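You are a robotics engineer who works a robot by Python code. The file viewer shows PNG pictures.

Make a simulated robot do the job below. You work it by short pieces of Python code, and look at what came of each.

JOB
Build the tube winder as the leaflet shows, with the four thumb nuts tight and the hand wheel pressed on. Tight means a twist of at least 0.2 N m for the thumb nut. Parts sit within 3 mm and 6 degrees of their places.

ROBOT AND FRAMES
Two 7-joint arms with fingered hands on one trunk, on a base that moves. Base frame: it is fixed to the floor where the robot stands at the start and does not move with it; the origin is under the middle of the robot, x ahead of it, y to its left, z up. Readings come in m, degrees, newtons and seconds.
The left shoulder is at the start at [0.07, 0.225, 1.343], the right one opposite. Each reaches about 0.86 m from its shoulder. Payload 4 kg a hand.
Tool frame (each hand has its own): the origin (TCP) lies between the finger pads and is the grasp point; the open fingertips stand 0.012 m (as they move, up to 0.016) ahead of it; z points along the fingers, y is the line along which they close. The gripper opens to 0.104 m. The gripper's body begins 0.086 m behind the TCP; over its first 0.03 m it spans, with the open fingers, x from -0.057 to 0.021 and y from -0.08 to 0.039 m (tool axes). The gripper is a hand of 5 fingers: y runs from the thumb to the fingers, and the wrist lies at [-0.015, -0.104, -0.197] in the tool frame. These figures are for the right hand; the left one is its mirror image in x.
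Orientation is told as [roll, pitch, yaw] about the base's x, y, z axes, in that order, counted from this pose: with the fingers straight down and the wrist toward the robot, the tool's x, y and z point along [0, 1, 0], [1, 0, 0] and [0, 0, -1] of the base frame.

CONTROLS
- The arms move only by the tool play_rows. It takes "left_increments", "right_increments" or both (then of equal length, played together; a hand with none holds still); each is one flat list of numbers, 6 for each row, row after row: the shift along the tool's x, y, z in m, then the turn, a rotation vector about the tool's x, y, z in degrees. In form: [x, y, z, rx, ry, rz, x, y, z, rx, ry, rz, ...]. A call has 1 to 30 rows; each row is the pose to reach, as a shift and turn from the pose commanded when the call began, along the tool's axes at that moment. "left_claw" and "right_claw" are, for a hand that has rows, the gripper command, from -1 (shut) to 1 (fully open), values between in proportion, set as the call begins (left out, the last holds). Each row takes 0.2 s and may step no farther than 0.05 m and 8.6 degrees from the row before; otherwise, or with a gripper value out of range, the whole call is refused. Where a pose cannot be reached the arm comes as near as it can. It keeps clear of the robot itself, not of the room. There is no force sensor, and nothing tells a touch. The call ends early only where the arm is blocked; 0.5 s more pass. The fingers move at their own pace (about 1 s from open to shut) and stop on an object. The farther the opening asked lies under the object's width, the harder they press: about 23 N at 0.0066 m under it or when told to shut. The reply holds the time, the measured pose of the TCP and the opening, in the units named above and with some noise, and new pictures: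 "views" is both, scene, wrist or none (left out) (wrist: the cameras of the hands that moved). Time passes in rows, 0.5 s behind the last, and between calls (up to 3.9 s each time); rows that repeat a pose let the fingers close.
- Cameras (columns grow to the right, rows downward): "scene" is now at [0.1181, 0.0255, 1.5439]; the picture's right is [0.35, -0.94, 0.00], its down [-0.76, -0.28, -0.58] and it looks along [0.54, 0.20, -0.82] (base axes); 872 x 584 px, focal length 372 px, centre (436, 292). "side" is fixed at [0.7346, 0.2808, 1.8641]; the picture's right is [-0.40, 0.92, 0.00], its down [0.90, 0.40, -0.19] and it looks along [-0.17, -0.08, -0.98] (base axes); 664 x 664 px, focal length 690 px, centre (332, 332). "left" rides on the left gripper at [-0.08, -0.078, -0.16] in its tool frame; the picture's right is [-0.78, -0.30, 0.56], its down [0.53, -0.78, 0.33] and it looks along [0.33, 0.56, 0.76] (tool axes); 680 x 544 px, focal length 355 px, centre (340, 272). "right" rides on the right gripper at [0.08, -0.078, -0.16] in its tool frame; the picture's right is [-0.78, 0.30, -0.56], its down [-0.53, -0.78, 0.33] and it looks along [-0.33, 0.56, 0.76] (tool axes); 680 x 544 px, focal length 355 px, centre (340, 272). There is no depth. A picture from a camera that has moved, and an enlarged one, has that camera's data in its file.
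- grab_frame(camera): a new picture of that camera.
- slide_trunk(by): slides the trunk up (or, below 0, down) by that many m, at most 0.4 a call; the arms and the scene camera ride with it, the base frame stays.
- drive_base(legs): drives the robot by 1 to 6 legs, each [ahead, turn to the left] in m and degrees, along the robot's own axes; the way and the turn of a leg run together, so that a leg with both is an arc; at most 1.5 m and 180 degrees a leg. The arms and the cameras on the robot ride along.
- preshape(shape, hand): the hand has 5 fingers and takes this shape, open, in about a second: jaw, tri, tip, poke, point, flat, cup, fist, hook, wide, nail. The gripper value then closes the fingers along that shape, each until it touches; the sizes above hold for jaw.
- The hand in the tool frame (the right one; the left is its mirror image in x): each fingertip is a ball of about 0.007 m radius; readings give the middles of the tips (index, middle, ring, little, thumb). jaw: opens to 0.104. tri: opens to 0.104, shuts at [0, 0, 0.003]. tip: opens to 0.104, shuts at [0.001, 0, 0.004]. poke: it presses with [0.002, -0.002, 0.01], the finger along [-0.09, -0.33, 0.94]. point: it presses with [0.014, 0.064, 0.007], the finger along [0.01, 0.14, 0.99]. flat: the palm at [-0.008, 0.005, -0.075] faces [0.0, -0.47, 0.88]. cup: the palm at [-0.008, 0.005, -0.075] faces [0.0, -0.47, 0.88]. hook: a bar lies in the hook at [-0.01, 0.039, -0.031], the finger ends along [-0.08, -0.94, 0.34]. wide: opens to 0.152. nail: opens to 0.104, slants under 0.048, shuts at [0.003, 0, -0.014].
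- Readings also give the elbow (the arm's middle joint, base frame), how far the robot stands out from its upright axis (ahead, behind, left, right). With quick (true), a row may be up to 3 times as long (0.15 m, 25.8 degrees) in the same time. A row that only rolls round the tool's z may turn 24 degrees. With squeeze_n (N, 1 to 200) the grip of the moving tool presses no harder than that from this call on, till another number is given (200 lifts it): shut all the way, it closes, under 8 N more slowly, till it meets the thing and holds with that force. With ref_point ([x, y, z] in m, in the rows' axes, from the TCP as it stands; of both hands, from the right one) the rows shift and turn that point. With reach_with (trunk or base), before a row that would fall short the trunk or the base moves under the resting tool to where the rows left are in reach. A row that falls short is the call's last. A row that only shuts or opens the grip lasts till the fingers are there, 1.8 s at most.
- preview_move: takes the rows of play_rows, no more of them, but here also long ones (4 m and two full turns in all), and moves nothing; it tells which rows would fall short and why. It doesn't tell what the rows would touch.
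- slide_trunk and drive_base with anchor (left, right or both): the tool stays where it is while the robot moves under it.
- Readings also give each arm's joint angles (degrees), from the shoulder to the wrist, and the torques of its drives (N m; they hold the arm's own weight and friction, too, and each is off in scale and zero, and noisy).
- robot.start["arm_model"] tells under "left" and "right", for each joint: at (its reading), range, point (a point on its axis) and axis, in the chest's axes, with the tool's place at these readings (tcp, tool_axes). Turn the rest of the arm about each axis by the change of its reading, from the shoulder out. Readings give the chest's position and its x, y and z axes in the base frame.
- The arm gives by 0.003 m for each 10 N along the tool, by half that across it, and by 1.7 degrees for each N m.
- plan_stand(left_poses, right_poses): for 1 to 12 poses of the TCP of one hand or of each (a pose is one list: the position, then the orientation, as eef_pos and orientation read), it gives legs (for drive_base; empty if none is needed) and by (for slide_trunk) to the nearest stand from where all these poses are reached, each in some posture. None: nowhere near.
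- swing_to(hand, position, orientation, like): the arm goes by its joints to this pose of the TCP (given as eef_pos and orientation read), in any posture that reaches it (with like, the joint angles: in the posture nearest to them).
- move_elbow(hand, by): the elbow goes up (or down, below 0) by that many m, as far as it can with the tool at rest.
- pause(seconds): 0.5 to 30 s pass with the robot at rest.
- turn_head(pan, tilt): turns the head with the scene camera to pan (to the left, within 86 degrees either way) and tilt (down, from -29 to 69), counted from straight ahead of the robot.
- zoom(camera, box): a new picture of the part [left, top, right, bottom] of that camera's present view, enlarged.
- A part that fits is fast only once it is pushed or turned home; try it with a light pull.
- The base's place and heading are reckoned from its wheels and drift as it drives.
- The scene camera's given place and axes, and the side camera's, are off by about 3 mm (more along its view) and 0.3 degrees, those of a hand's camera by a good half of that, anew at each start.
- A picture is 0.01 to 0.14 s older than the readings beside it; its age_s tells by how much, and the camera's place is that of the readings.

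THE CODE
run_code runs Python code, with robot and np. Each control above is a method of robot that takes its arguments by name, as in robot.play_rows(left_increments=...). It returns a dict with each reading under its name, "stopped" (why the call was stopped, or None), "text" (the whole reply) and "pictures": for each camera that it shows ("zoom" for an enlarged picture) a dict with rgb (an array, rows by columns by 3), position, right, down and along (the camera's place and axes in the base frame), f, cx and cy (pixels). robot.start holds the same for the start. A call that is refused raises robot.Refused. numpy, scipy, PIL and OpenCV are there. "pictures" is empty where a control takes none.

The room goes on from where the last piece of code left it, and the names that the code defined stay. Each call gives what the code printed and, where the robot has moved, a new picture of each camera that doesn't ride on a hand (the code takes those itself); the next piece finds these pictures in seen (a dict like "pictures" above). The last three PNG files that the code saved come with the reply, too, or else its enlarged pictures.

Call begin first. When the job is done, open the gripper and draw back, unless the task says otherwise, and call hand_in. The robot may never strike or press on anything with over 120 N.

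Request:
begin()

```text
The code runs in /workdir/runs/start0.
time: 0.0
left_eef_pos: [0.3996, 0.4047, 1.0551]
left_orientation: [0.0, 0.1, -0.1]
left_finger_gap: 0.1037
left_shape: jaw
left_fingertips: [[-0.0062, 0.0575, 0.0028], [0.0111, 0.0584, 0.0044], [0.0283, 0.0596, 0.0004], [0.0431, 0.0576, -0.0193], [0.0003, -0.0591, 0.0016]]
left_joint angles: [-21.7, 50.2, 27.0, 129.0, 50.0, -76.1, 15.4]
left_joint torques: [2.94, 10.34, 4.43, 3.13, -0.22, 0.81, 0.02]
left_elbow: [0.0099, 0.4849, 1.1424]
right_eef_pos: [0.3736, 0.0104, 1.0604]
right_orientation: [0.1, -0.1, 0.0]
right_finger_gap: 0.1036
right_shape: jaw
right_fingertips: [[0.0055, 0.0578, 0.0031], [-0.0107, 0.0589, 0.0038], [-0.0277, 0.059, -0.0001], [-0.0431, 0.0575, -0.0186], [0.0004, -0.0589, 0.0019]]
right_joint angles: [11.9, -6.2, -49.3, 129.8, -25.1, -114.8, 34.2]
right_joint torques: [6.93, -4.91, 0.47, 3.28, -0.43, 0.49, 0.06]
right_elbow: [0.1514, -0.1744, 1.0266]
trunk travel left (down, up): [-0.838, 0.102]
robot x, y, heading: [0.0021, -0.0023, -0.1]
stands out: [0.477, 0.27, 0.56, 0.308]
chest position: [0.0002, 0.001, 1.3419]
chest axes: [[1.0, 0.0, -0.0001], [0.0, 1.0, -0.0002], [0.0001, 0.0002, 1.0]]
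head pan, tilt: [20.4, 54.6]
at 0 s; pictures: scene, side
```

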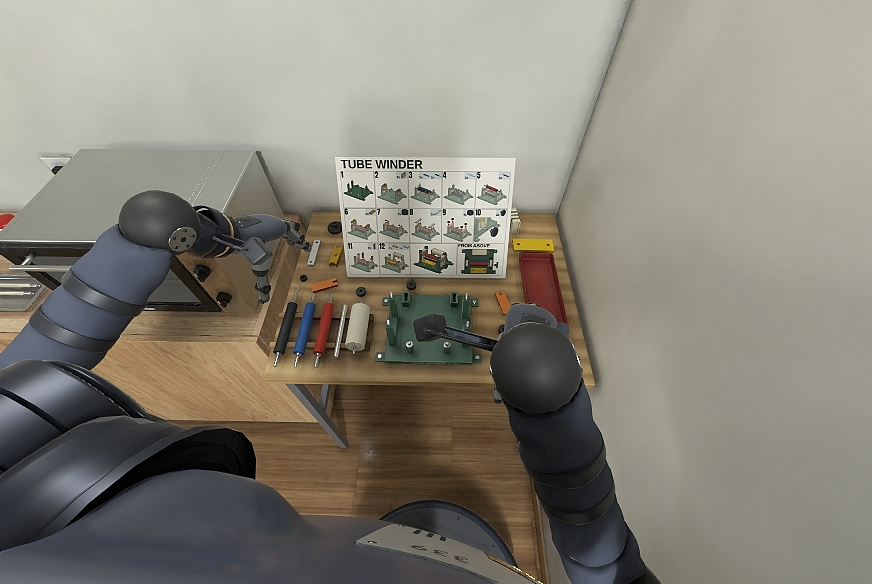

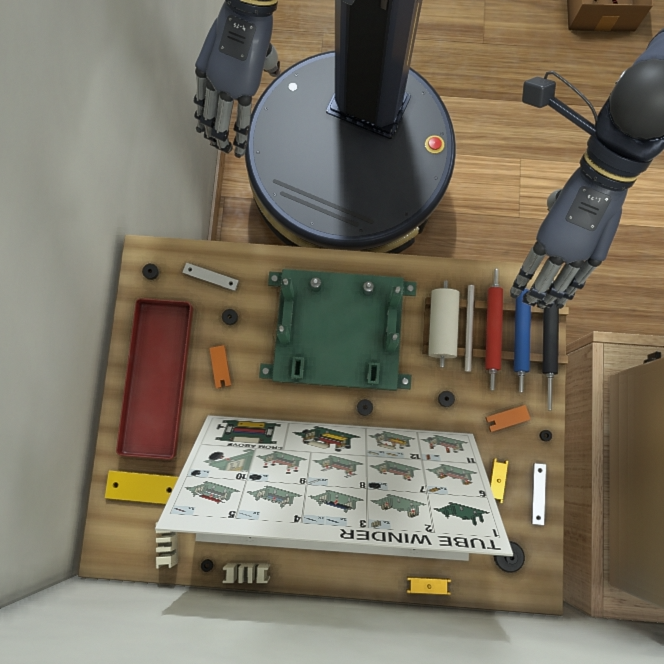

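```python
from PIL import Image
import os, time
print(os.getcwd())
print(robot.start.keys())
def sv(p,name):
    Image.fromarray(np.asarray(p['rgb']).astype('uint8')).save(name)
r=robot.zoom(camera='scene',box=[330,150,520,285])
print(r['pictures']['zoom']['rgb'].shape, r['text'])
sv(r['pictures']['zoom'],'leaf.png')
print(robot.start['arm_model'])
```

```text
/workdir/runs/start0
dict_keys(['stopped', 'text', 'time', 'left_eef_pos', 'left_orientation', 'left_finger_gap', 'left_shape', 'left_fingertips', 'left_joint angles', 'left_joint torques', 'left_elbow', 'right_eef_pos', 'right_orientation', 'right_finger_gap', 'right_shape', 'right_fingertips', 'right_joint angles', 'right_joint torques', 'right_elbow', 'trunk travel left (down, up)', 'robot x, y, heading', 'stands out', 'chest position', 'chest axes', 'head pan, tilt', 'pictures', 'arm_model'])
(584, 872, 3) 4.33 times; it has an f, cx and cy of its own
{'left': {'at': [-21.7, 50.18, 27.01, 129.04, 50.01, -76.05, 15.41], 'range': [[-66.0, 170.0], [-23.0, 147.0], [-147.0, 147.0], [2.0, 144.0], [-164.0, 164.0], [-115.0, 115.0], [-172.0, 172.0]], 'point': [[0.0699, 0.1547, 0.0001], [0.0699, 0.2247, 0.0001], [0.0464, 0.3008, -0.0588], [0.0109, 0.4841, -0.1963], [0.1077, 0.4741, -0.1688], [0.2958, 0.4197, -0.0907], [0.3289, 0.4197, -0.1346]], 'axis': [[0.0, -1.0, -0.0002], [0.9291, 0.0001, -0.3697], [0.2367, -0.7682, 0.5948], [0.169, -0.5703, -0.8039], [-0.8922, 0.258, -0.3707], [-0.2123, -0.964, -0.1602], [-0.6019, -0.0001, 0.7985]], 'slides': [False, False, False, False, False, False, False], 'tcp': [0.4003, 0.4047, -0.2879], 'tool_axes': [[0.0, 1.0, 0.0002], [1.0, 0.0, 0.0001], [0.0001, 0.0002, -1.0]]}, 'right': {'at': [11.89, -6.21, -49.3, 129.75, -25.15, -114.84, 34.21], 'range': [[-66.0, 170.0], [-23.0, 147.0],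 [-147.0, 147.0], [2.0, 144.0], [-164.0, 164.0], [-115.0, 115.0], [-172.0, 172.0]], 'point': [[0.0699, -0.1553, 0.0], [0.0699, -0.2253, 0.0], [0.0901, -0.2145, -0.0963], [0.1499, -0.1744, -0.3167], [0.1954, -0.1125, -0.2508], [0.2684, -0.005, -0.0849], [0.3015, -0.005, -0.1288]], 'axis': [[0.0, -1.0, -0.0002], [-0.9785, 0.0, -0.2061], [0.2049, 0.1084, -0.9728], [0.7564, -0.6482, 0.0871], [0.3465, 0.5101, 0.7872], [0.449, -0.827, 0.3383], [0.6019, 0.0001, -0.7986]], 'slides': [False, False, False, False, False, False, False], 'tcp': [0.3729, 0.01, -0.2821], 'tool_axes': [[0.0001, 1.0, 0.0002], [1.0, -0.0001, 0.0001], [0.0001, 0.0002, -1.0]]}}
at 0 s; pictures: leaf.png
```

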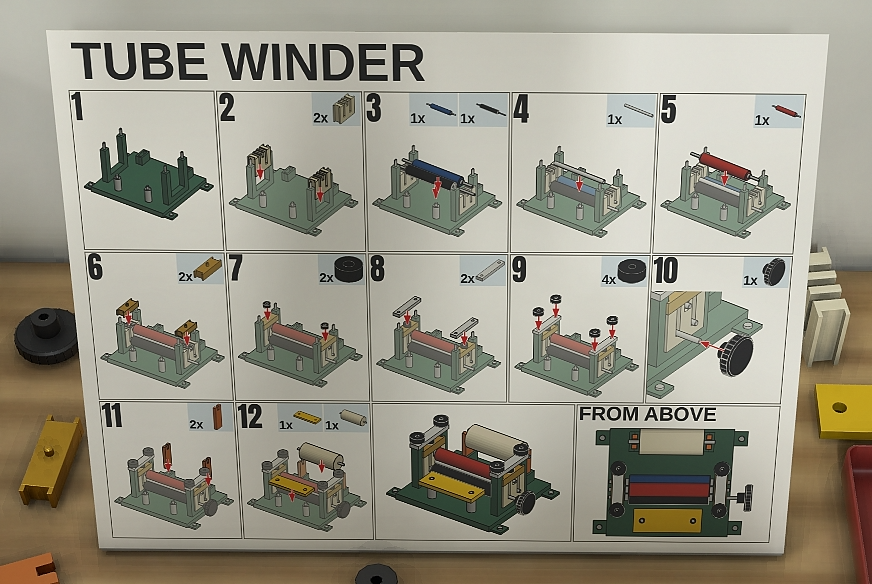

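```python
def z(cam,box,name):
    r=robot.zoom(camera=cam,box=box); p=r['pictures']['zoom']; sv(p,name); return p
z('scene',[335,165,435,232],'a.png')
z('scene',[420,165,520,232],'b.png')
z('scene',[405,215,505,282],'c.png')
```

```text
at 0 s; pictures: a.png, b.png, c.png
```

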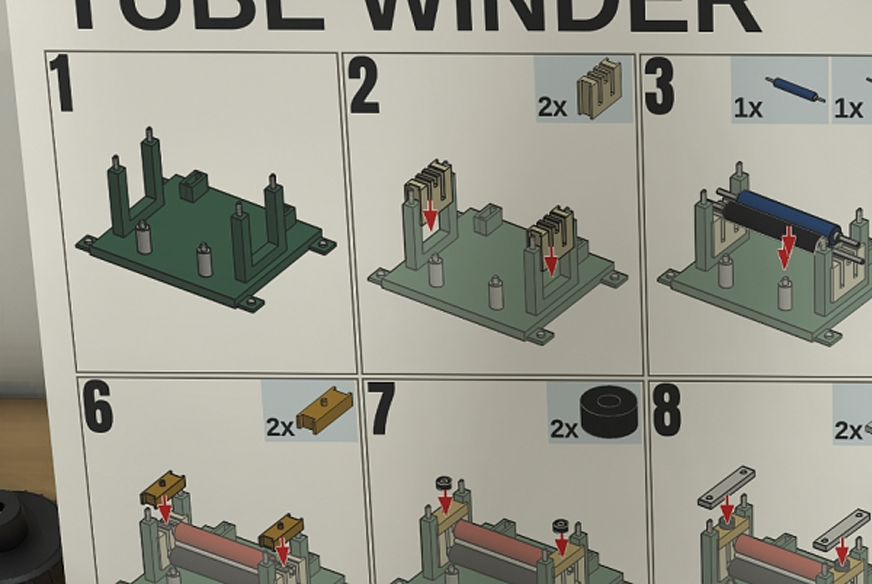

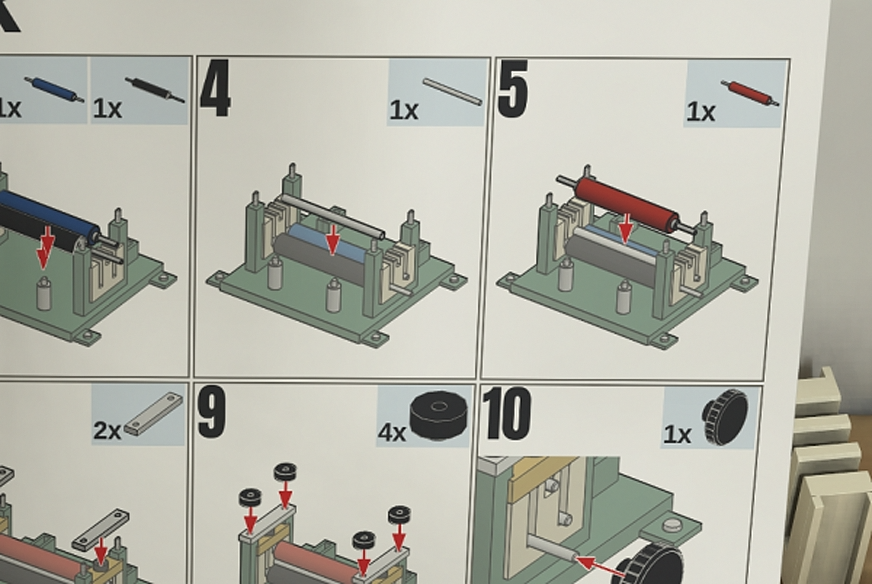

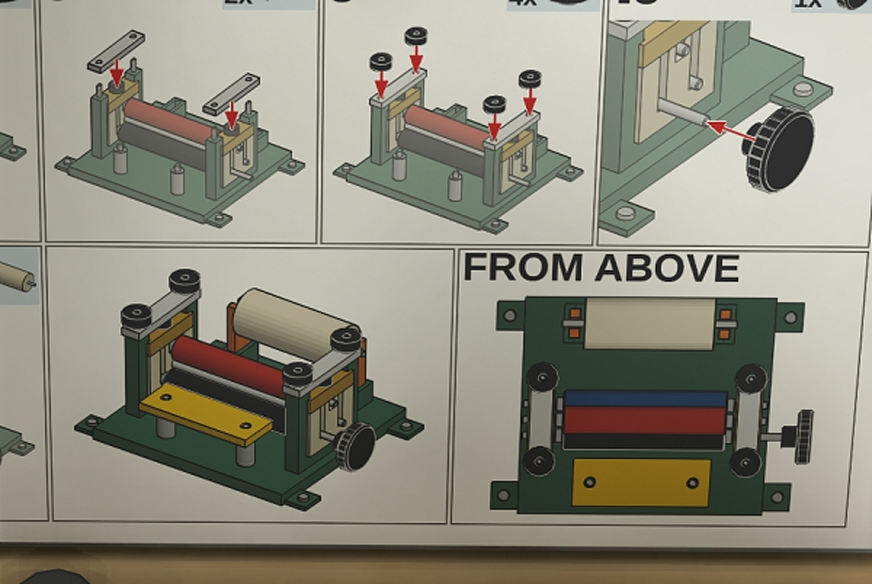

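```python
z('side',[90,230,350,490],'a.png')
z('side',[330,230,590,490],'b.png')
z('side',[90,400,590,640],'c.png')
```

```text
at 0 s; pictures: a.png, b.png, c.png
```

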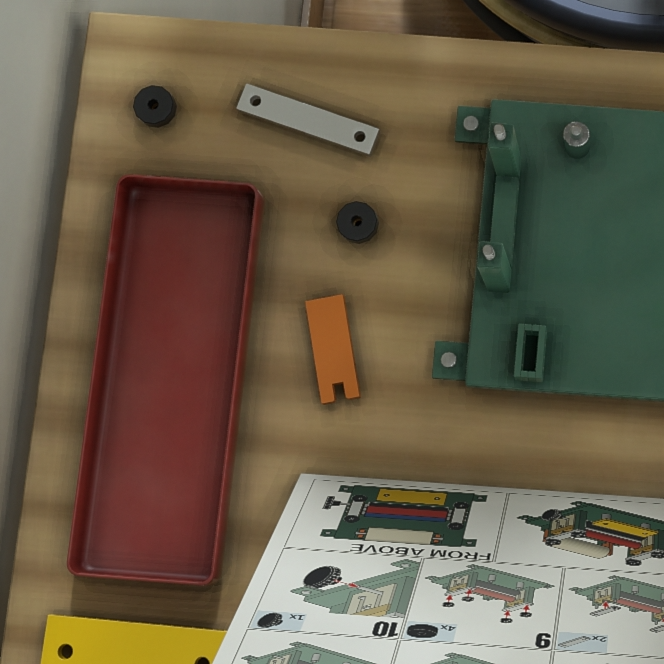

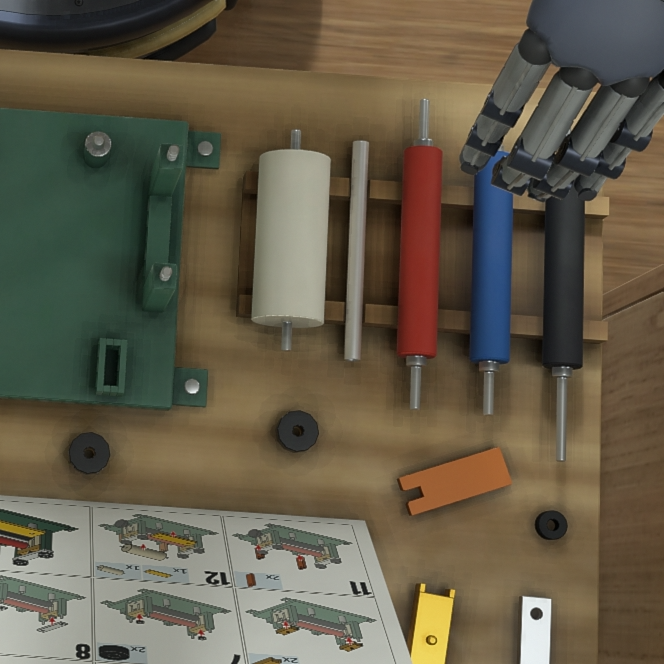

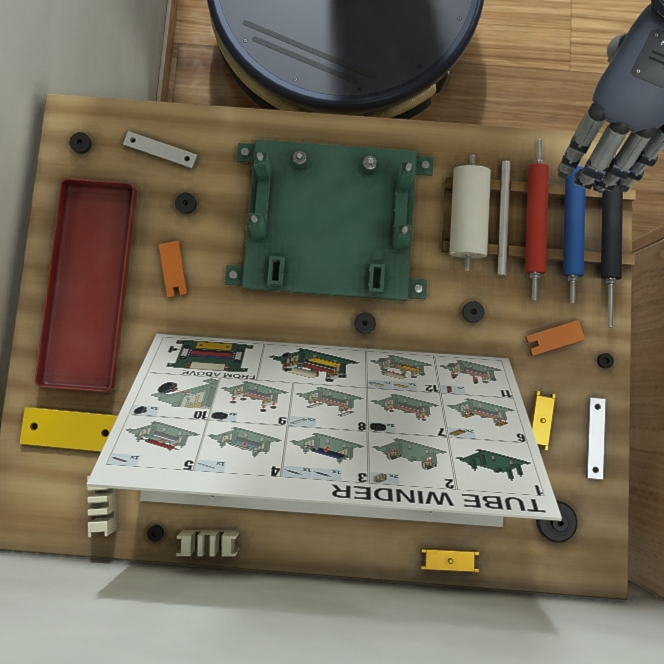

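```python
from scipy.spatial.transform import Rotation as Rot
import cv2
np.set_printoptions(precision=4,suppress=True,linewidth=160)
def ray(p,u,v):
    d=np.array(p['right'])*(u-p['cx'])/p['f']+np.array(p['down'])*(v-p['cy'])/p['f']+np.array(p['along'])
    return np.array(p['position'],float),d/np.linalg.norm(d)
def onz(p,u,v,zz):
    o,d=ray(p,u,v); return o+d*(zz-o[2])/d[2]
def proj(p,X):
    d=np.array(X,float)-np.array(p['position']); a=d@np.array(p['along'])
    return np.array([p['cx']+p['f']*(d@np.array(p['right']))/a,p['cy']+p['f']*(d@np.array(p['down']))/a])
def tri(*obs):
    A=np.zeros((3,3));b=np.zeros(3);rs=[]
    for p,u,v in obs:
        o,d=ray(p,u,v);M=np.eye(3)-np.outer(d,d);A+=M;b+=M@o;rs.append((o,M))
    X=np.linalg.solve(A,b);return X,[round(float(np.linalg.norm(M@(X-o))),4) for o,M in rs]
P0=robot.start['pictures']
for k in P0: print(k,{a:P0[k][a] for a in P0[k] if a!='rgb'})
ps=z('scene',[355,275,495,369],'a.png')
pd=z('side',[250,245,430,425],'b.png')
pl=z('scene',[255,200,405,375],'c.png')
```

```text
scene {'position': array([0.1181, 0.0255, 1.5439]), 'right': array([ 0.3484, -0.9374,  0.0001]), 'down': array([-0.764 , -0.284 , -0.5793]), 'along': array([ 0.543 ,  0.2017, -0.8151]), 'f': 371.6, 'cx': 436.0, 'cy': 292.0, 'age_s': 0.036}
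right {'position': array([0.2954, 0.0905, 1.2196]), 'right': array([ 0.2947, -0.7767,  0.5565]), 'down': array([-0.7775, -0.5335, -0.3328]), 'along': array([ 0.5555, -0.3346, -0.7612]), 'f': 354.8, 'cx': 340.0, 'cy': 272.0, 'age_s': 0.022}
left {'position': array([0.3232, 0.3234, 1.2148]), 'right': array([-0.2951, -0.7772, -0.5558]), 'down': array([-0.7774,  0.5335, -0.3331]), 'along': array([ 0.5553,  0.3338, -0.7616]), 'f': 354.8, 'cx': 340.0, 'cy': 272.0, 'age_s': 0.034}
side {'position': array([0.7346, 0.2808, 1.8641]), 'right': array([-0.403 ,  0.9152,  0.    ]), 'down': array([ 0.899 ,  0.3958, -0.1876]), 'along': array([-0.1717, -0.0756, -0.9822]), 'f': 690.2, 'cx': 332.0, 'cy': 332.0, 'age_s': 0.093}
at 0 s; pictures: a.png, b.png, c.png
```

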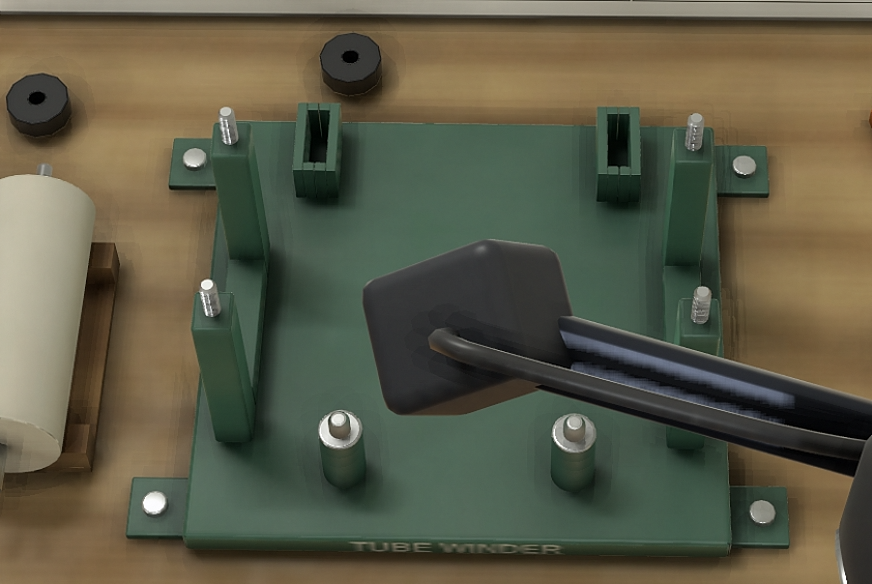

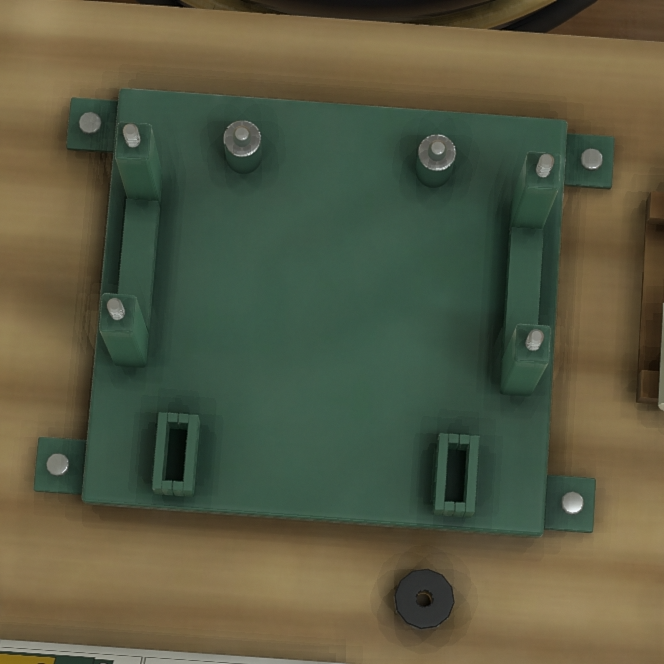

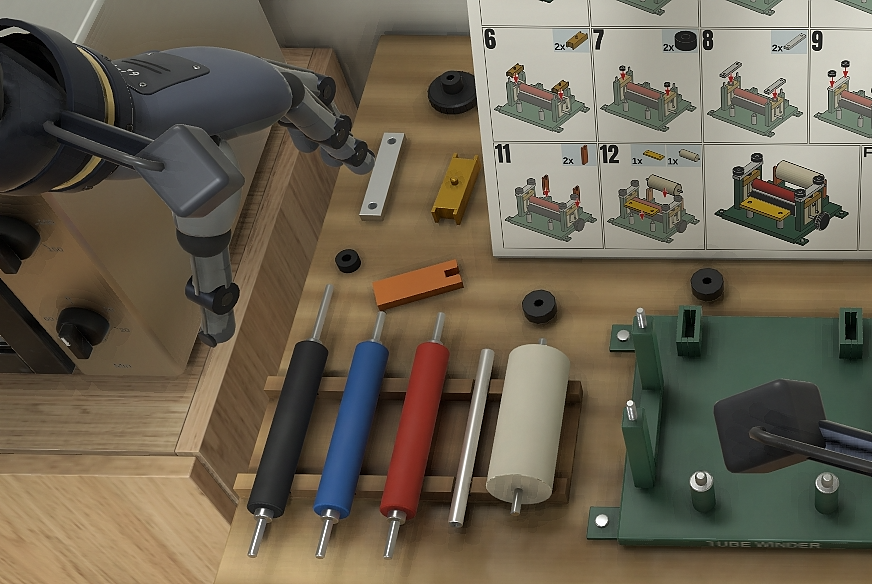

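```python
pts={'boltFL':((153,502),(592,159)),'boltFR':((762,510),(89,122)),'boltBL':((194,157),(572,503)),'boltBR':((744,165),(57,464)),
'studFL':((208,284),(546,160)),'studFR':((702,291),(130,130)),'studBL':((226,111),(535,336)),'studBR':((695,118),(114,304)),
'pinL':((339,417),(438,147)),'pinR':((575,421),(241,133)),'nutB':((350,56),(424,598))}
W={}
for k,(a,b) in pts.items():
    W[k],e=tri((ps,*a),(pd,*b));print(k,W[k],e)
for k,(a,b) in {'tFL':((263,376),(567,262)),'tFR':((596,384),(125,236)),'tBR':((555,213),(79,576)),'tBL':((313,208),(562,612)),'leafTL':((335,156),(512,555)),'leafTR':((516,158),(156,528)),'leafBL':((347,277),(473,433)),'leafBR':((506,278),(209,416))}.items():
    W[k],e=tri((P0['scene'],*a),(P0['side'],*b));print(k,W[k],e)
d=W['boltFL']-W['boltFR'];print(np.degrees(np.arctan2(d[1],d[0]))-90,np.linalg.norm(d))
d=W['boltBL']-W['boltBR'];print(np.degrees(np.arctan2(d[1],d[0]))-90,np.linalg.norm(d))
d=W['boltBL']-W['boltFL'];print(np.degrees(np.arctan2(d[1],d[0])),np.linalg.norm(d))
sv(P0['left'],'a.png');sv(P0['right'],'b.png')
```

```text
boltFL [0.4239 0.2816 0.7613] [0.0033, 0.0033]
boltFR [0.4987 0.069  0.7628] [0.0034, 0.0034]
boltBL [0.5699 0.3326 0.7611] [0.0035, 0.0035]
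boltBR [0.6442 0.1202 0.7614] [0.0034, 0.0034]
studFL [0.462  0.2644 0.8683] [0.0033, 0.0033]
studFR [0.5178 0.1058 0.8686] [0.0032, 0.0032]
studBL [0.5302 0.2884 0.8681] [0.0032, 0.0032]
studBR [0.5855 0.1297 0.8684] [0.0031, 0.0031]
pinL [0.4587 0.2188 0.8079] [0.0036, 0.0036]
pinR [0.4867 0.1391 0.8077] [0.0034, 0.0034]
nutB [0.6343 0.2898 0.7692] [0.0035, 0.0035]
tFL [0.2852 0.4979 0.774 ] [0.0053, 0.0053]
tFR [ 0.5311 -0.1939  0.7551] [0.0045, 0.0045]
tBR [ 1.0475 -0.0123  0.7539] [0.006, 0.006]
tBL [0.7968 0.6811 0.7696] [0.0032, 0.0032]
leafTL [0.7469 0.513  1.0225] [0.0028, 0.0028]
leafTR [0.8875 0.1171 1.0205] [0.0036, 0.0036]
leafBL [0.6024 0.4625 0.7599] [0.0037, 0.0037]
leafBR [0.7466 0.066  0.7589] [0.0054, 0.0054]
19.38132209277711 0.22535262683817092
19.303570436345126 0.22500934357586821
19.26999532735428 0.15461686365866603
at 0 s; pictures: a.png, b.png
```

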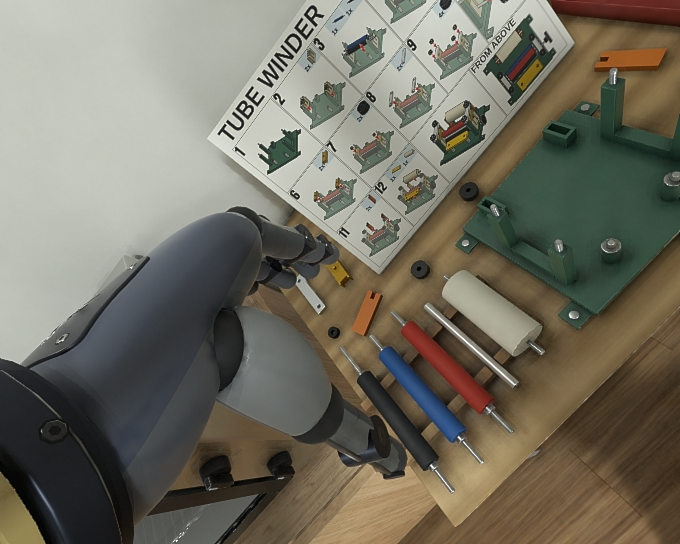

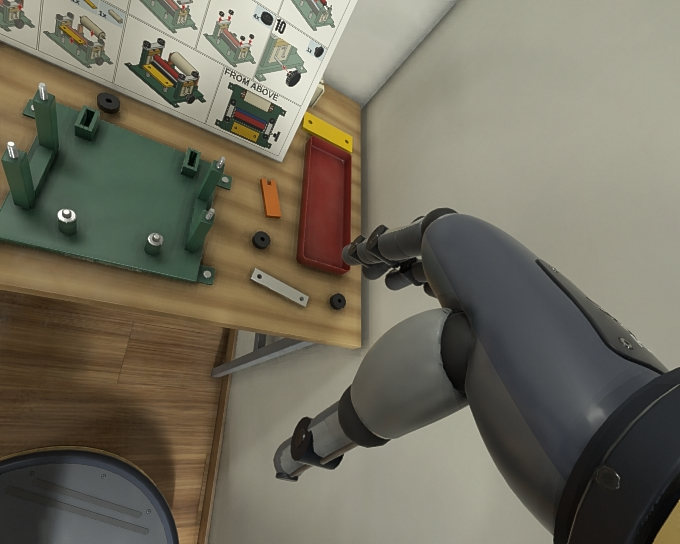

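```python
TH=np.radians(19.3); O=np.array([0.534,0.201,0.0])
RT=np.array([[np.cos(TH),-np.sin(TH),0],[np.sin(TH),np.cos(TH),0],[0,0,1]])
def T(X): return RT.T@(np.array(X,float)-O)
def B(x): return RT@np.array(x,float)+O
for k in W: print(k,T(W[k]))
sd=P0['side'];sc=P0['scene']
for k,(u,v,zz) in {'comb1':(166,551,.79),'spacerB':(207,565,.765),'comb2':(246,573,.79),'capB':(429,586,.77),'wheel':(509,557,.765),'capL':(499,480,.77),'barL':(540,494,.76),'spacerL':(545,435,.765),'orangeL':(507,418,.76),'nutL':(446,399,.765),'nutR1':(230,317,.765),'nutR2':(150,271,.765),'barR':(211,276,.76),'orangeR':(220,367,.76),'yplate':(145,487,.76),'skirtR':(211,235,0.08),'skirtR2':(218,150,0.08),'counter':(594,333,.9),'counter2':(594,612,.9)}.items():
    print(k,T(onz(sd,u,v,zz)))
z('side',[130,505,300,615],'a.png')
z('side',[390,490,570,625],'b.png')
z('scene',[480,180,600,280],'c.png')
```

```text
boltFL [-0.0773  0.1124  0.7613]
boltFR [-0.077  -0.1129  0.7628]
boltBL [0.0773 0.1123 0.7611]
boltBR [ 0.0774 -0.1127  0.7614]
studFL [-0.047   0.0836  0.8683]
studFR [-0.0468 -0.0845  0.8686]
studBL [0.0253 0.0837 0.8681]
studBR [ 0.0251 -0.0843  0.8684]
pinL [-0.0652  0.0416  0.8079]
pinR [-0.0651 -0.0427  0.8077]
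nutB [0.124  0.0506 0.7692]
tFL [-0.1367  0.3624  0.774 ]
tFR [-0.1333 -0.3718  0.7551]
tBR [ 0.4141 -0.3711  0.7539]
tBL [0.4067 0.3662 0.7696]
leafTL [0.3041 0.2241 1.0225]
leafTR [ 0.3059 -0.196   1.0205]
leafBL [0.151  0.2242 0.7599]
leafBR [ 0.156  -0.1977  0.7589]
comb1 [ 0.3625 -0.2283  0.79  ]
spacerB [ 0.3814 -0.169   0.765 ]
comb2 [ 0.3845 -0.106   0.79  ]
capB [0.3847 0.1689 0.77  ]
wheel [0.3339 0.2892 0.765 ]
capL [0.2201 0.2691 0.77  ]
barL [0.2365 0.3358 0.76  ]
spacerL [0.1451 0.3403 0.765 ]
orangeL [0.1226 0.281  0.76  ]
nutL [0.1005 0.182  0.765 ]
nutR1 [-0.0055 -0.1748  0.765 ]
nutR2 [-0.0723 -0.3145  0.765 ]
barR [-0.073  -0.2143  0.76  ]
orangeR [ 0.0768 -0.183   0.76  ]
yplate [ 0.2739 -0.2794  0.76  ]
skirtR [-0.3648 -0.3645  0.08  ]
skirtR2 [-0.6114 -0.3724  0.08  ]
counter [0.0045 0.3662 0.9   ]
counter2 [0.3803 0.3687 0.9   ]
at 0 s; pictures: a.png, b.png, c.png
```

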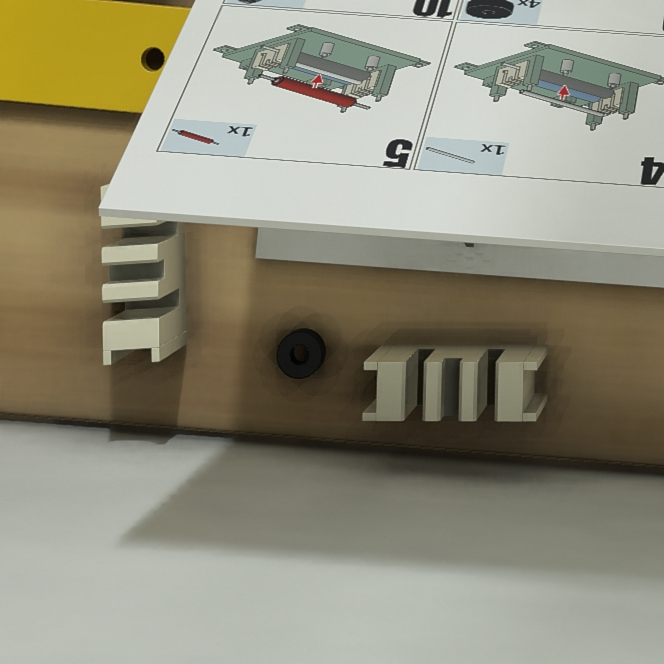

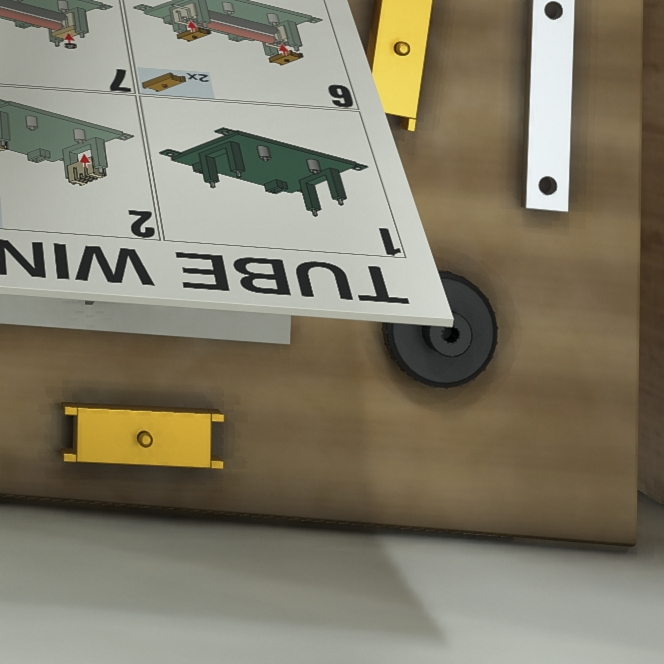

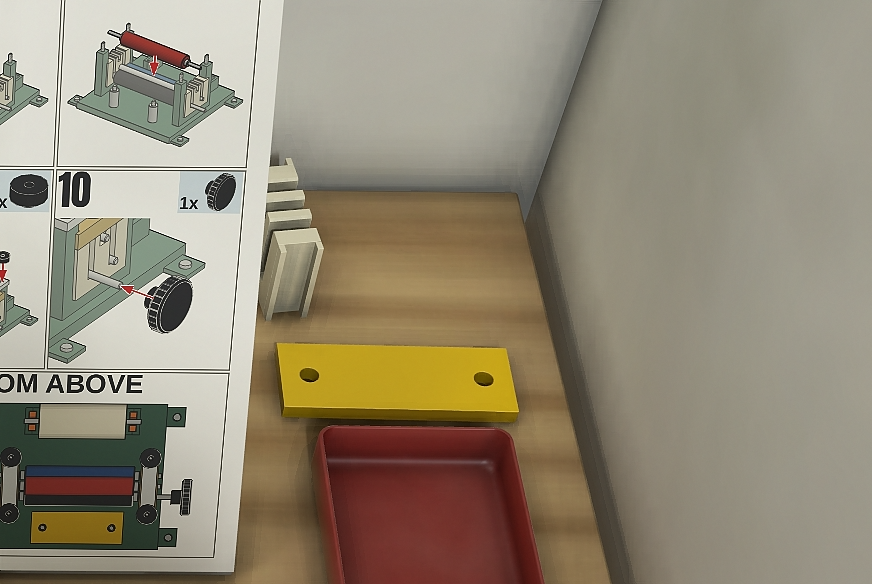

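```python
# corner line (vertical): intersect horizontal projections of rays
def hline(p,u,v):
    o,d=ray(p,u,v); return T(o)[:2],(RT.T@d)[:2]/np.linalg.norm(d[:2])
def hx(a,b):
    t=np.linalg.solve(np.array([a[1],-b[1]]).T,b[0]-a[0]); return a[0]+t[0]*a[1]
for a in [(560,203),(632,0)]:
    for b in [(60,585),(0,607)]:
        print(hx(hline(sc,*a),hline(sd,*b)))
print(T(sd['position']),T(sc['position']))
r=robot.turn_head(pan=55,tilt=40); sv(r['pictures']['scene'],'a.png'); hl=r['pictures']['scene']
r=robot.turn_head(pan=-50,tilt=50); sv(r['pictures']['scene'],'b.png'); hr=r['pictures']['scene']
r=robot.turn_head(pan=20,tilt=50)
```

```text
[ 0.4271 -0.3868]
[ 0.4195 -0.3837]
[ 0.4279 -0.3885]
[ 0.4203 -0.3854]
[0.2157 0.009  1.8641] [-0.4505 -0.0282  1.5439]
at 5 s; pictures: scene, side, a.png, b.png
```

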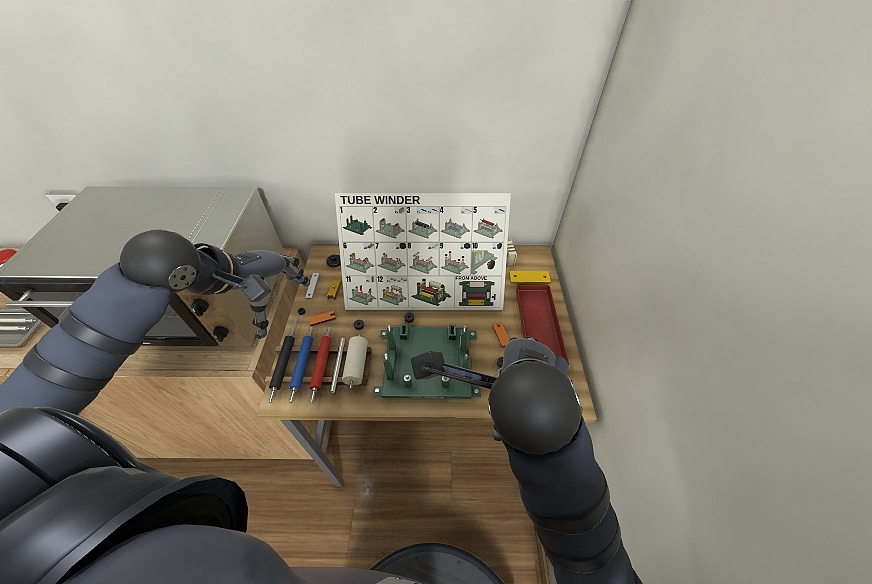

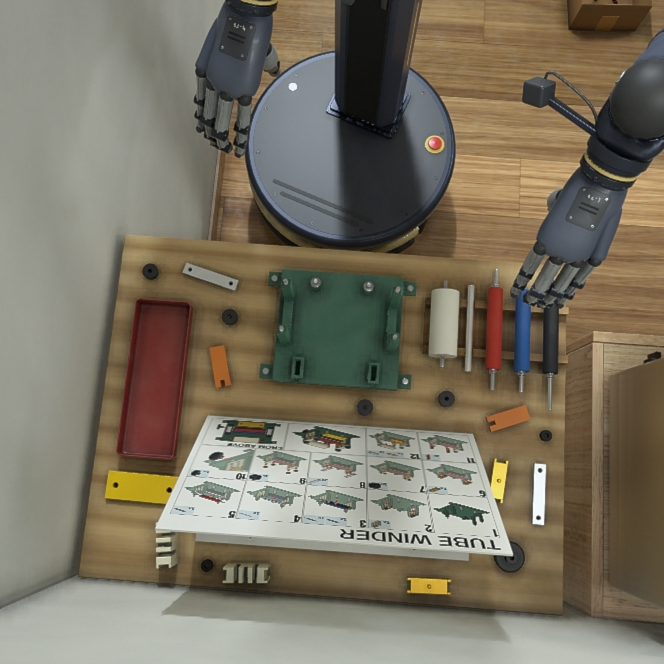

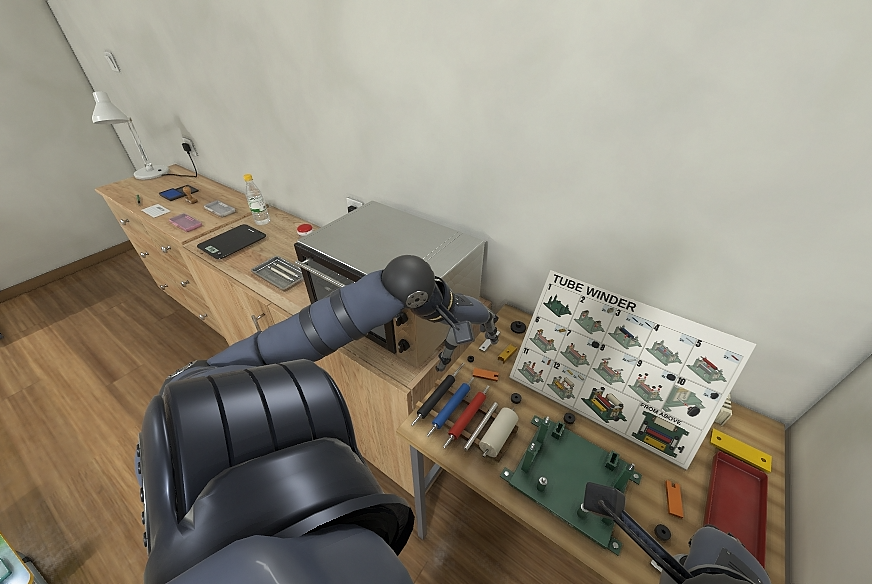

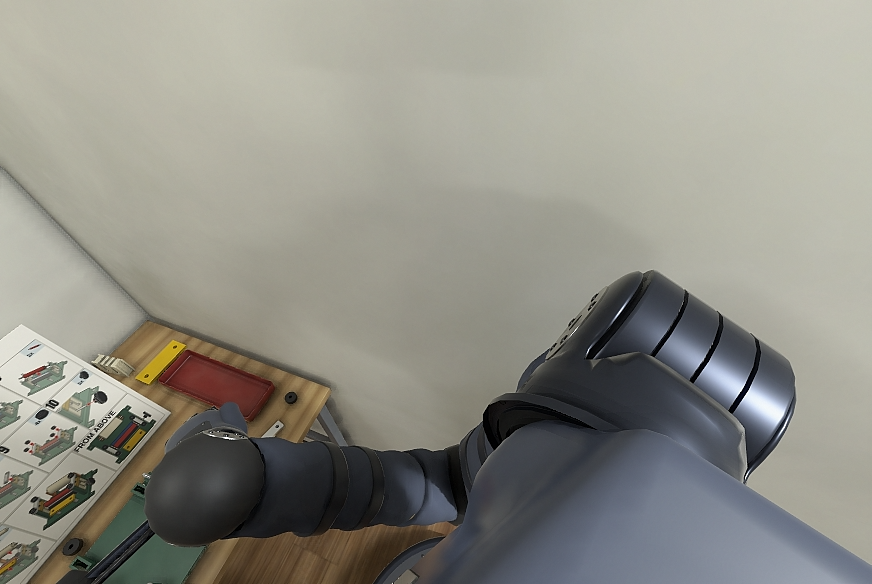

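```python
lib=r'''
R0=np.array([[0,1,0],[1,0,0],[0,0,-1.]]).T
def ori2R(o): return Rot.from_euler('xyz',o,degrees=True).as_matrix()@R0
def R2ori(R): return Rot.from_matrix(R@R0.T).as_euler('xyz',degrees=True)
def rv(v): return Rot.from_rotvec(np.radians(np.array(v,float))).as_matrix()
def Rx(a): return rv([a,0,0])
def Ry(a): return rv([0,a,0])
def Rz(a): return rv([0,0,a])
def torv(R): return np.degrees(Rot.from_matrix(R).as_rotvec())
AM=robot.start['arm_model']
ARM={}
for h in ('left','right'):
    m=AM[h]; ax=np.array(m['axis'],float); ax/=np.linalg.norm(ax,axis=1)[:,None]
    Rt=np.array(m['tool_axes'],float).T; Rt=Rot.from_matrix(Rt).as_matrix()
    ARM[h]=dict(at=np.array(m['at']),rg=np.array(m['range']),pt=np.array(m['point'],float),ax=ax,tcp=np.array(m['tcp'],float),R=Rt,
       K=[np.array([[0,-a[2],a[1]],[a[2],0,-a[0]],[-a[1],a[0],0]]) for a in ax])
def fk(h,q):
    m=ARM[h];R=np.eye(3);t=np.zeros(3);P=np.zeros((7,3));A=np.zeros((7,3))
    d=np.radians(np.array(q)-m['at'])
    for i in range(7):
        P[i]=R@m['pt'][i]+t;A[i]=R@m['ax'][i]
        K=m['K'][i];Ri=np.eye(3)+np.sin(d[i])*K+(1-np.cos(d[i]))*K@K
        t=t+R@(m['pt'][i]-Ri@m['pt'][i]);R=R@Ri
    return R@m['tcp']+t,R@m['R'],P,A
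'''
exec(lib)
for h in ('left','right'):
    p,R,P,A=fk(h,robot.start[h+'_joint angles']);print(p+robot.start['chest position'],R2ori(R))
    p,R,P,A=fk(h,[0,0,0,0,0,0,0]);print(p,R,P,A,sep='\n')
for k,(a,b) in {'ovenTBR':((259,151),(487,242)),'ovenTBL':((80,150),(371,201)),'counterFR':((248,338),(412,392))}.items():
    X,e=tri((P0['scene'],*a),(hl,*b));print(k,T(X),e)
print(T(tri((P0['scene'],248,338),(sd,594,333))[0]))
for zz in (1.05,1.1,1.15): print(T(onz(sc,259,151,zz)),T(onz(hl,296,243,zz)))
for zz in (.85,.9): print(T(onz(sd,608,375,zz)),T(onz(sc,254,313,zz)),T(onz(sc,222,313,zz)))
```

```text
[0.4004 0.406  1.0538] [0.0465 0.0704 0.0226]
[ 0.0347  0.21   -0.8603]
[[-0.0002  0.7986 -0.6018]
 [ 1.      0.0004  0.0002]
 [ 0.0003 -0.6018 -0.7986]]
[[ 0.0699  0.1547  0.0001]
 [ 0.0699  0.2247  0.0001]
 [ 0.0699  0.2247 -0.099 ]
 [ 0.0899  0.2248 -0.33  ]
 [ 0.07    0.2249 -0.4291]
 [ 0.07    0.2249 -0.6399]
 [ 0.07    0.225  -0.6949]]
[[ 0.     -1.     -0.0002]
 [ 1.      0.      0.    ]
 [-0.0001 -0.0003  1.    ]
 [ 0.0001 -1.     -0.0003]
 [-0.0001 -0.0004  1.    ]
 [ 0.0001 -1.     -0.0003]
 [-0.     -0.0003  1.    ]]
[0.3731 0.0111 1.0601] [ 0.0687 -0.0558  0.0574]
[ 0.0347 -0.2101 -0.8603]
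[[ 0.0001  0.7987 -0.6017]
 [ 1.      0.0001  0.0003]
 [ 0.0002 -0.6017 -0.7987]]
[[ 0.0699 -0.1553  0.    ]
 [ 0.0699 -0.2253 -0.    ]
 [ 0.0698 -0.2252 -0.099 ]
 [ 0.0899 -0.2252 -0.33  ]
 [ 0.0699 -0.2252 -0.4292]
 [ 0.0699 -0.2252 -0.6399]
 [ 0.0699 -0.2252 -0.6949]]
[[ 0.     -1.     -0.0002]
 [-1.     -0.     -0.0001]
 [ 0.0001  0.0002 -1.    ]
 [ 0.0001 -1.     -0.0002]
 [ 0.0001  0.0002 -1.    ]
 [ 0.     -1.     -0.0002]
 [ 0.0002  0.0002 -1.    ]]
ovenTBR [0.3844 0.4399 0.9788] [0.0002, 0.0002]
ovenTBL [0.3552 0.8718 0.9958] [0.0003, 0.0003]
counterFR [-0.1746  0.2728  1.0262] [0.002, 0.002]
[-0.0303  0.4275  0.749 ]
[0.279  0.3809 1.05  ] [-0.0066  0.7828  1.05  ]
[0.2051 0.3395 1.1   ] [-0.0501  0.7086  1.1   ]
[0.1313 0.298  1.15  ] [-0.0936  0.6345  1.15  ]
[0.0553 0.4058 0.85  ] [-0.0219  0.3808  0.85  ] [-0.0232  0.4513  0.85  ]
[0.0632 0.3862 0.9   ] [-0.0528  0.3513  0.9   ] [-0.054   0.4167  0.9   ]
at 5 s; pictures: none, as the robot has not moved
```

```python
r=robot.grab_frame(camera='left');print(r.keys(),r['text'])
ps_=[robot.grab_frame(camera='left')['pictures']['left'] for i in range(6)]
print(np.array([np.r_[p['position'],p['along']] for p in ps_]))
rs=[robot.pause(seconds=0.5) for i in range(6)]
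for r in rs: print(r['time'],r['left_eef_pos'],r['left_orientation'],r['robot x, y, heading'],r['chest position'],r['left_joint angles'],r['left_joint torques'])
pz=z('side',[520,300,664,640],'a.png')
pz2=z('scene',[150,170,330,420],'b.png')
pz3=z('left',[300,0,420,96],'c.png')
```

```text
dict_keys(['stopped', 'text', 'taken', 'pictures']) taken
[[ 0.3232  0.3234  1.2148  0.5554  0.3338 -0.7616]
 [ 0.3232  0.3234  1.2148  0.5554  0.3338 -0.7616]
 [ 0.3232  0.3234  1.2148  0.5554  0.3338 -0.7616]
 [ 0.3232  0.3234  1.2148  0.5554  0.3338 -0.7616]
 [ 0.3232  0.3234  1.2148  0.5554  0.3338 -0.7616]
 [ 0.3232  0.3234  1.2148  0.5554  0.3338 -0.7616]]
5.9 [0.3996, 0.4047, 1.0551] [0.0, 0.1, -0.1] [0.0021, -0.0023, -0.1] [0.0002, 0.001, 1.3419] [-21.7, 50.2, 27.0, 129.0, 50.0, -76.1, 15.4] [2.58, 10.38, 4.69, 3.23, -0.18, 0.8, 0.0]
6.5 [0.3996, 0.4047, 1.0551] [0.0, 0.1, -0.1] [0.0021, -0.0023, -0.1] [0.0002, 0.001, 1.3419] [-21.7, 50.2, 27.0, 129.0, 50.0, -76.1, 15.4] [3.02, 10.46, 4.63, 3.24, -0.23, 0.82, 0.04]
7.0 [0.3996, 0.4047, 1.0551] [0.0, 0.1, -0.1] [0.0021, -0.0023, -0.1] [0.0002, 0.001, 1.3419] [-21.7, 50.2, 27.0, 129.0, 50.0, -76.1, 15.4] [2.83, 10.07, 4.49, 3.51, -0.22, 0.8, 0.05]
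7.5 [0.3996, 0.4047, 1.0551] [0.0, 0.1, -0.1] [0.0021, -0.0023, -0.1] [0.0002, 0.001, 1.3419] [-21.7, 50.2, 27.0, 129.0, 50.0, -76.1, 15.4] [2.84, 10.25, 4.9, 3.34, -0.2, 0.84, 0.03]
8.0 [0.3996, 0.4047, 1.0551] [0.0, 0.1, -0.1] [0.0021, -0.0023, -0.1] [0.0002, 0.001, 1.3419] [-21.7, 50.2, 27.0, 129.0, 50.0, -76.1, 15.4] [2.92, 10.32, 4.6, 3.12, -0.21, 0.88, 0.04]
8.5 [0.3996, 0.4047, 1.0551] [0.0, 0.1, -0.1] [0.0021, -0.0023, -0.1] [0.0002, 0.001, 1.3419] [-21.7, 50.2, 27.0, 129.0, 50.0, -76.1, 15.4] [3.02, 10.04, 4.55, 3.13, -0.25, 0.82, 0.04]
at 8 s; pictures: scene, side, a.png, b.png, c.png
```

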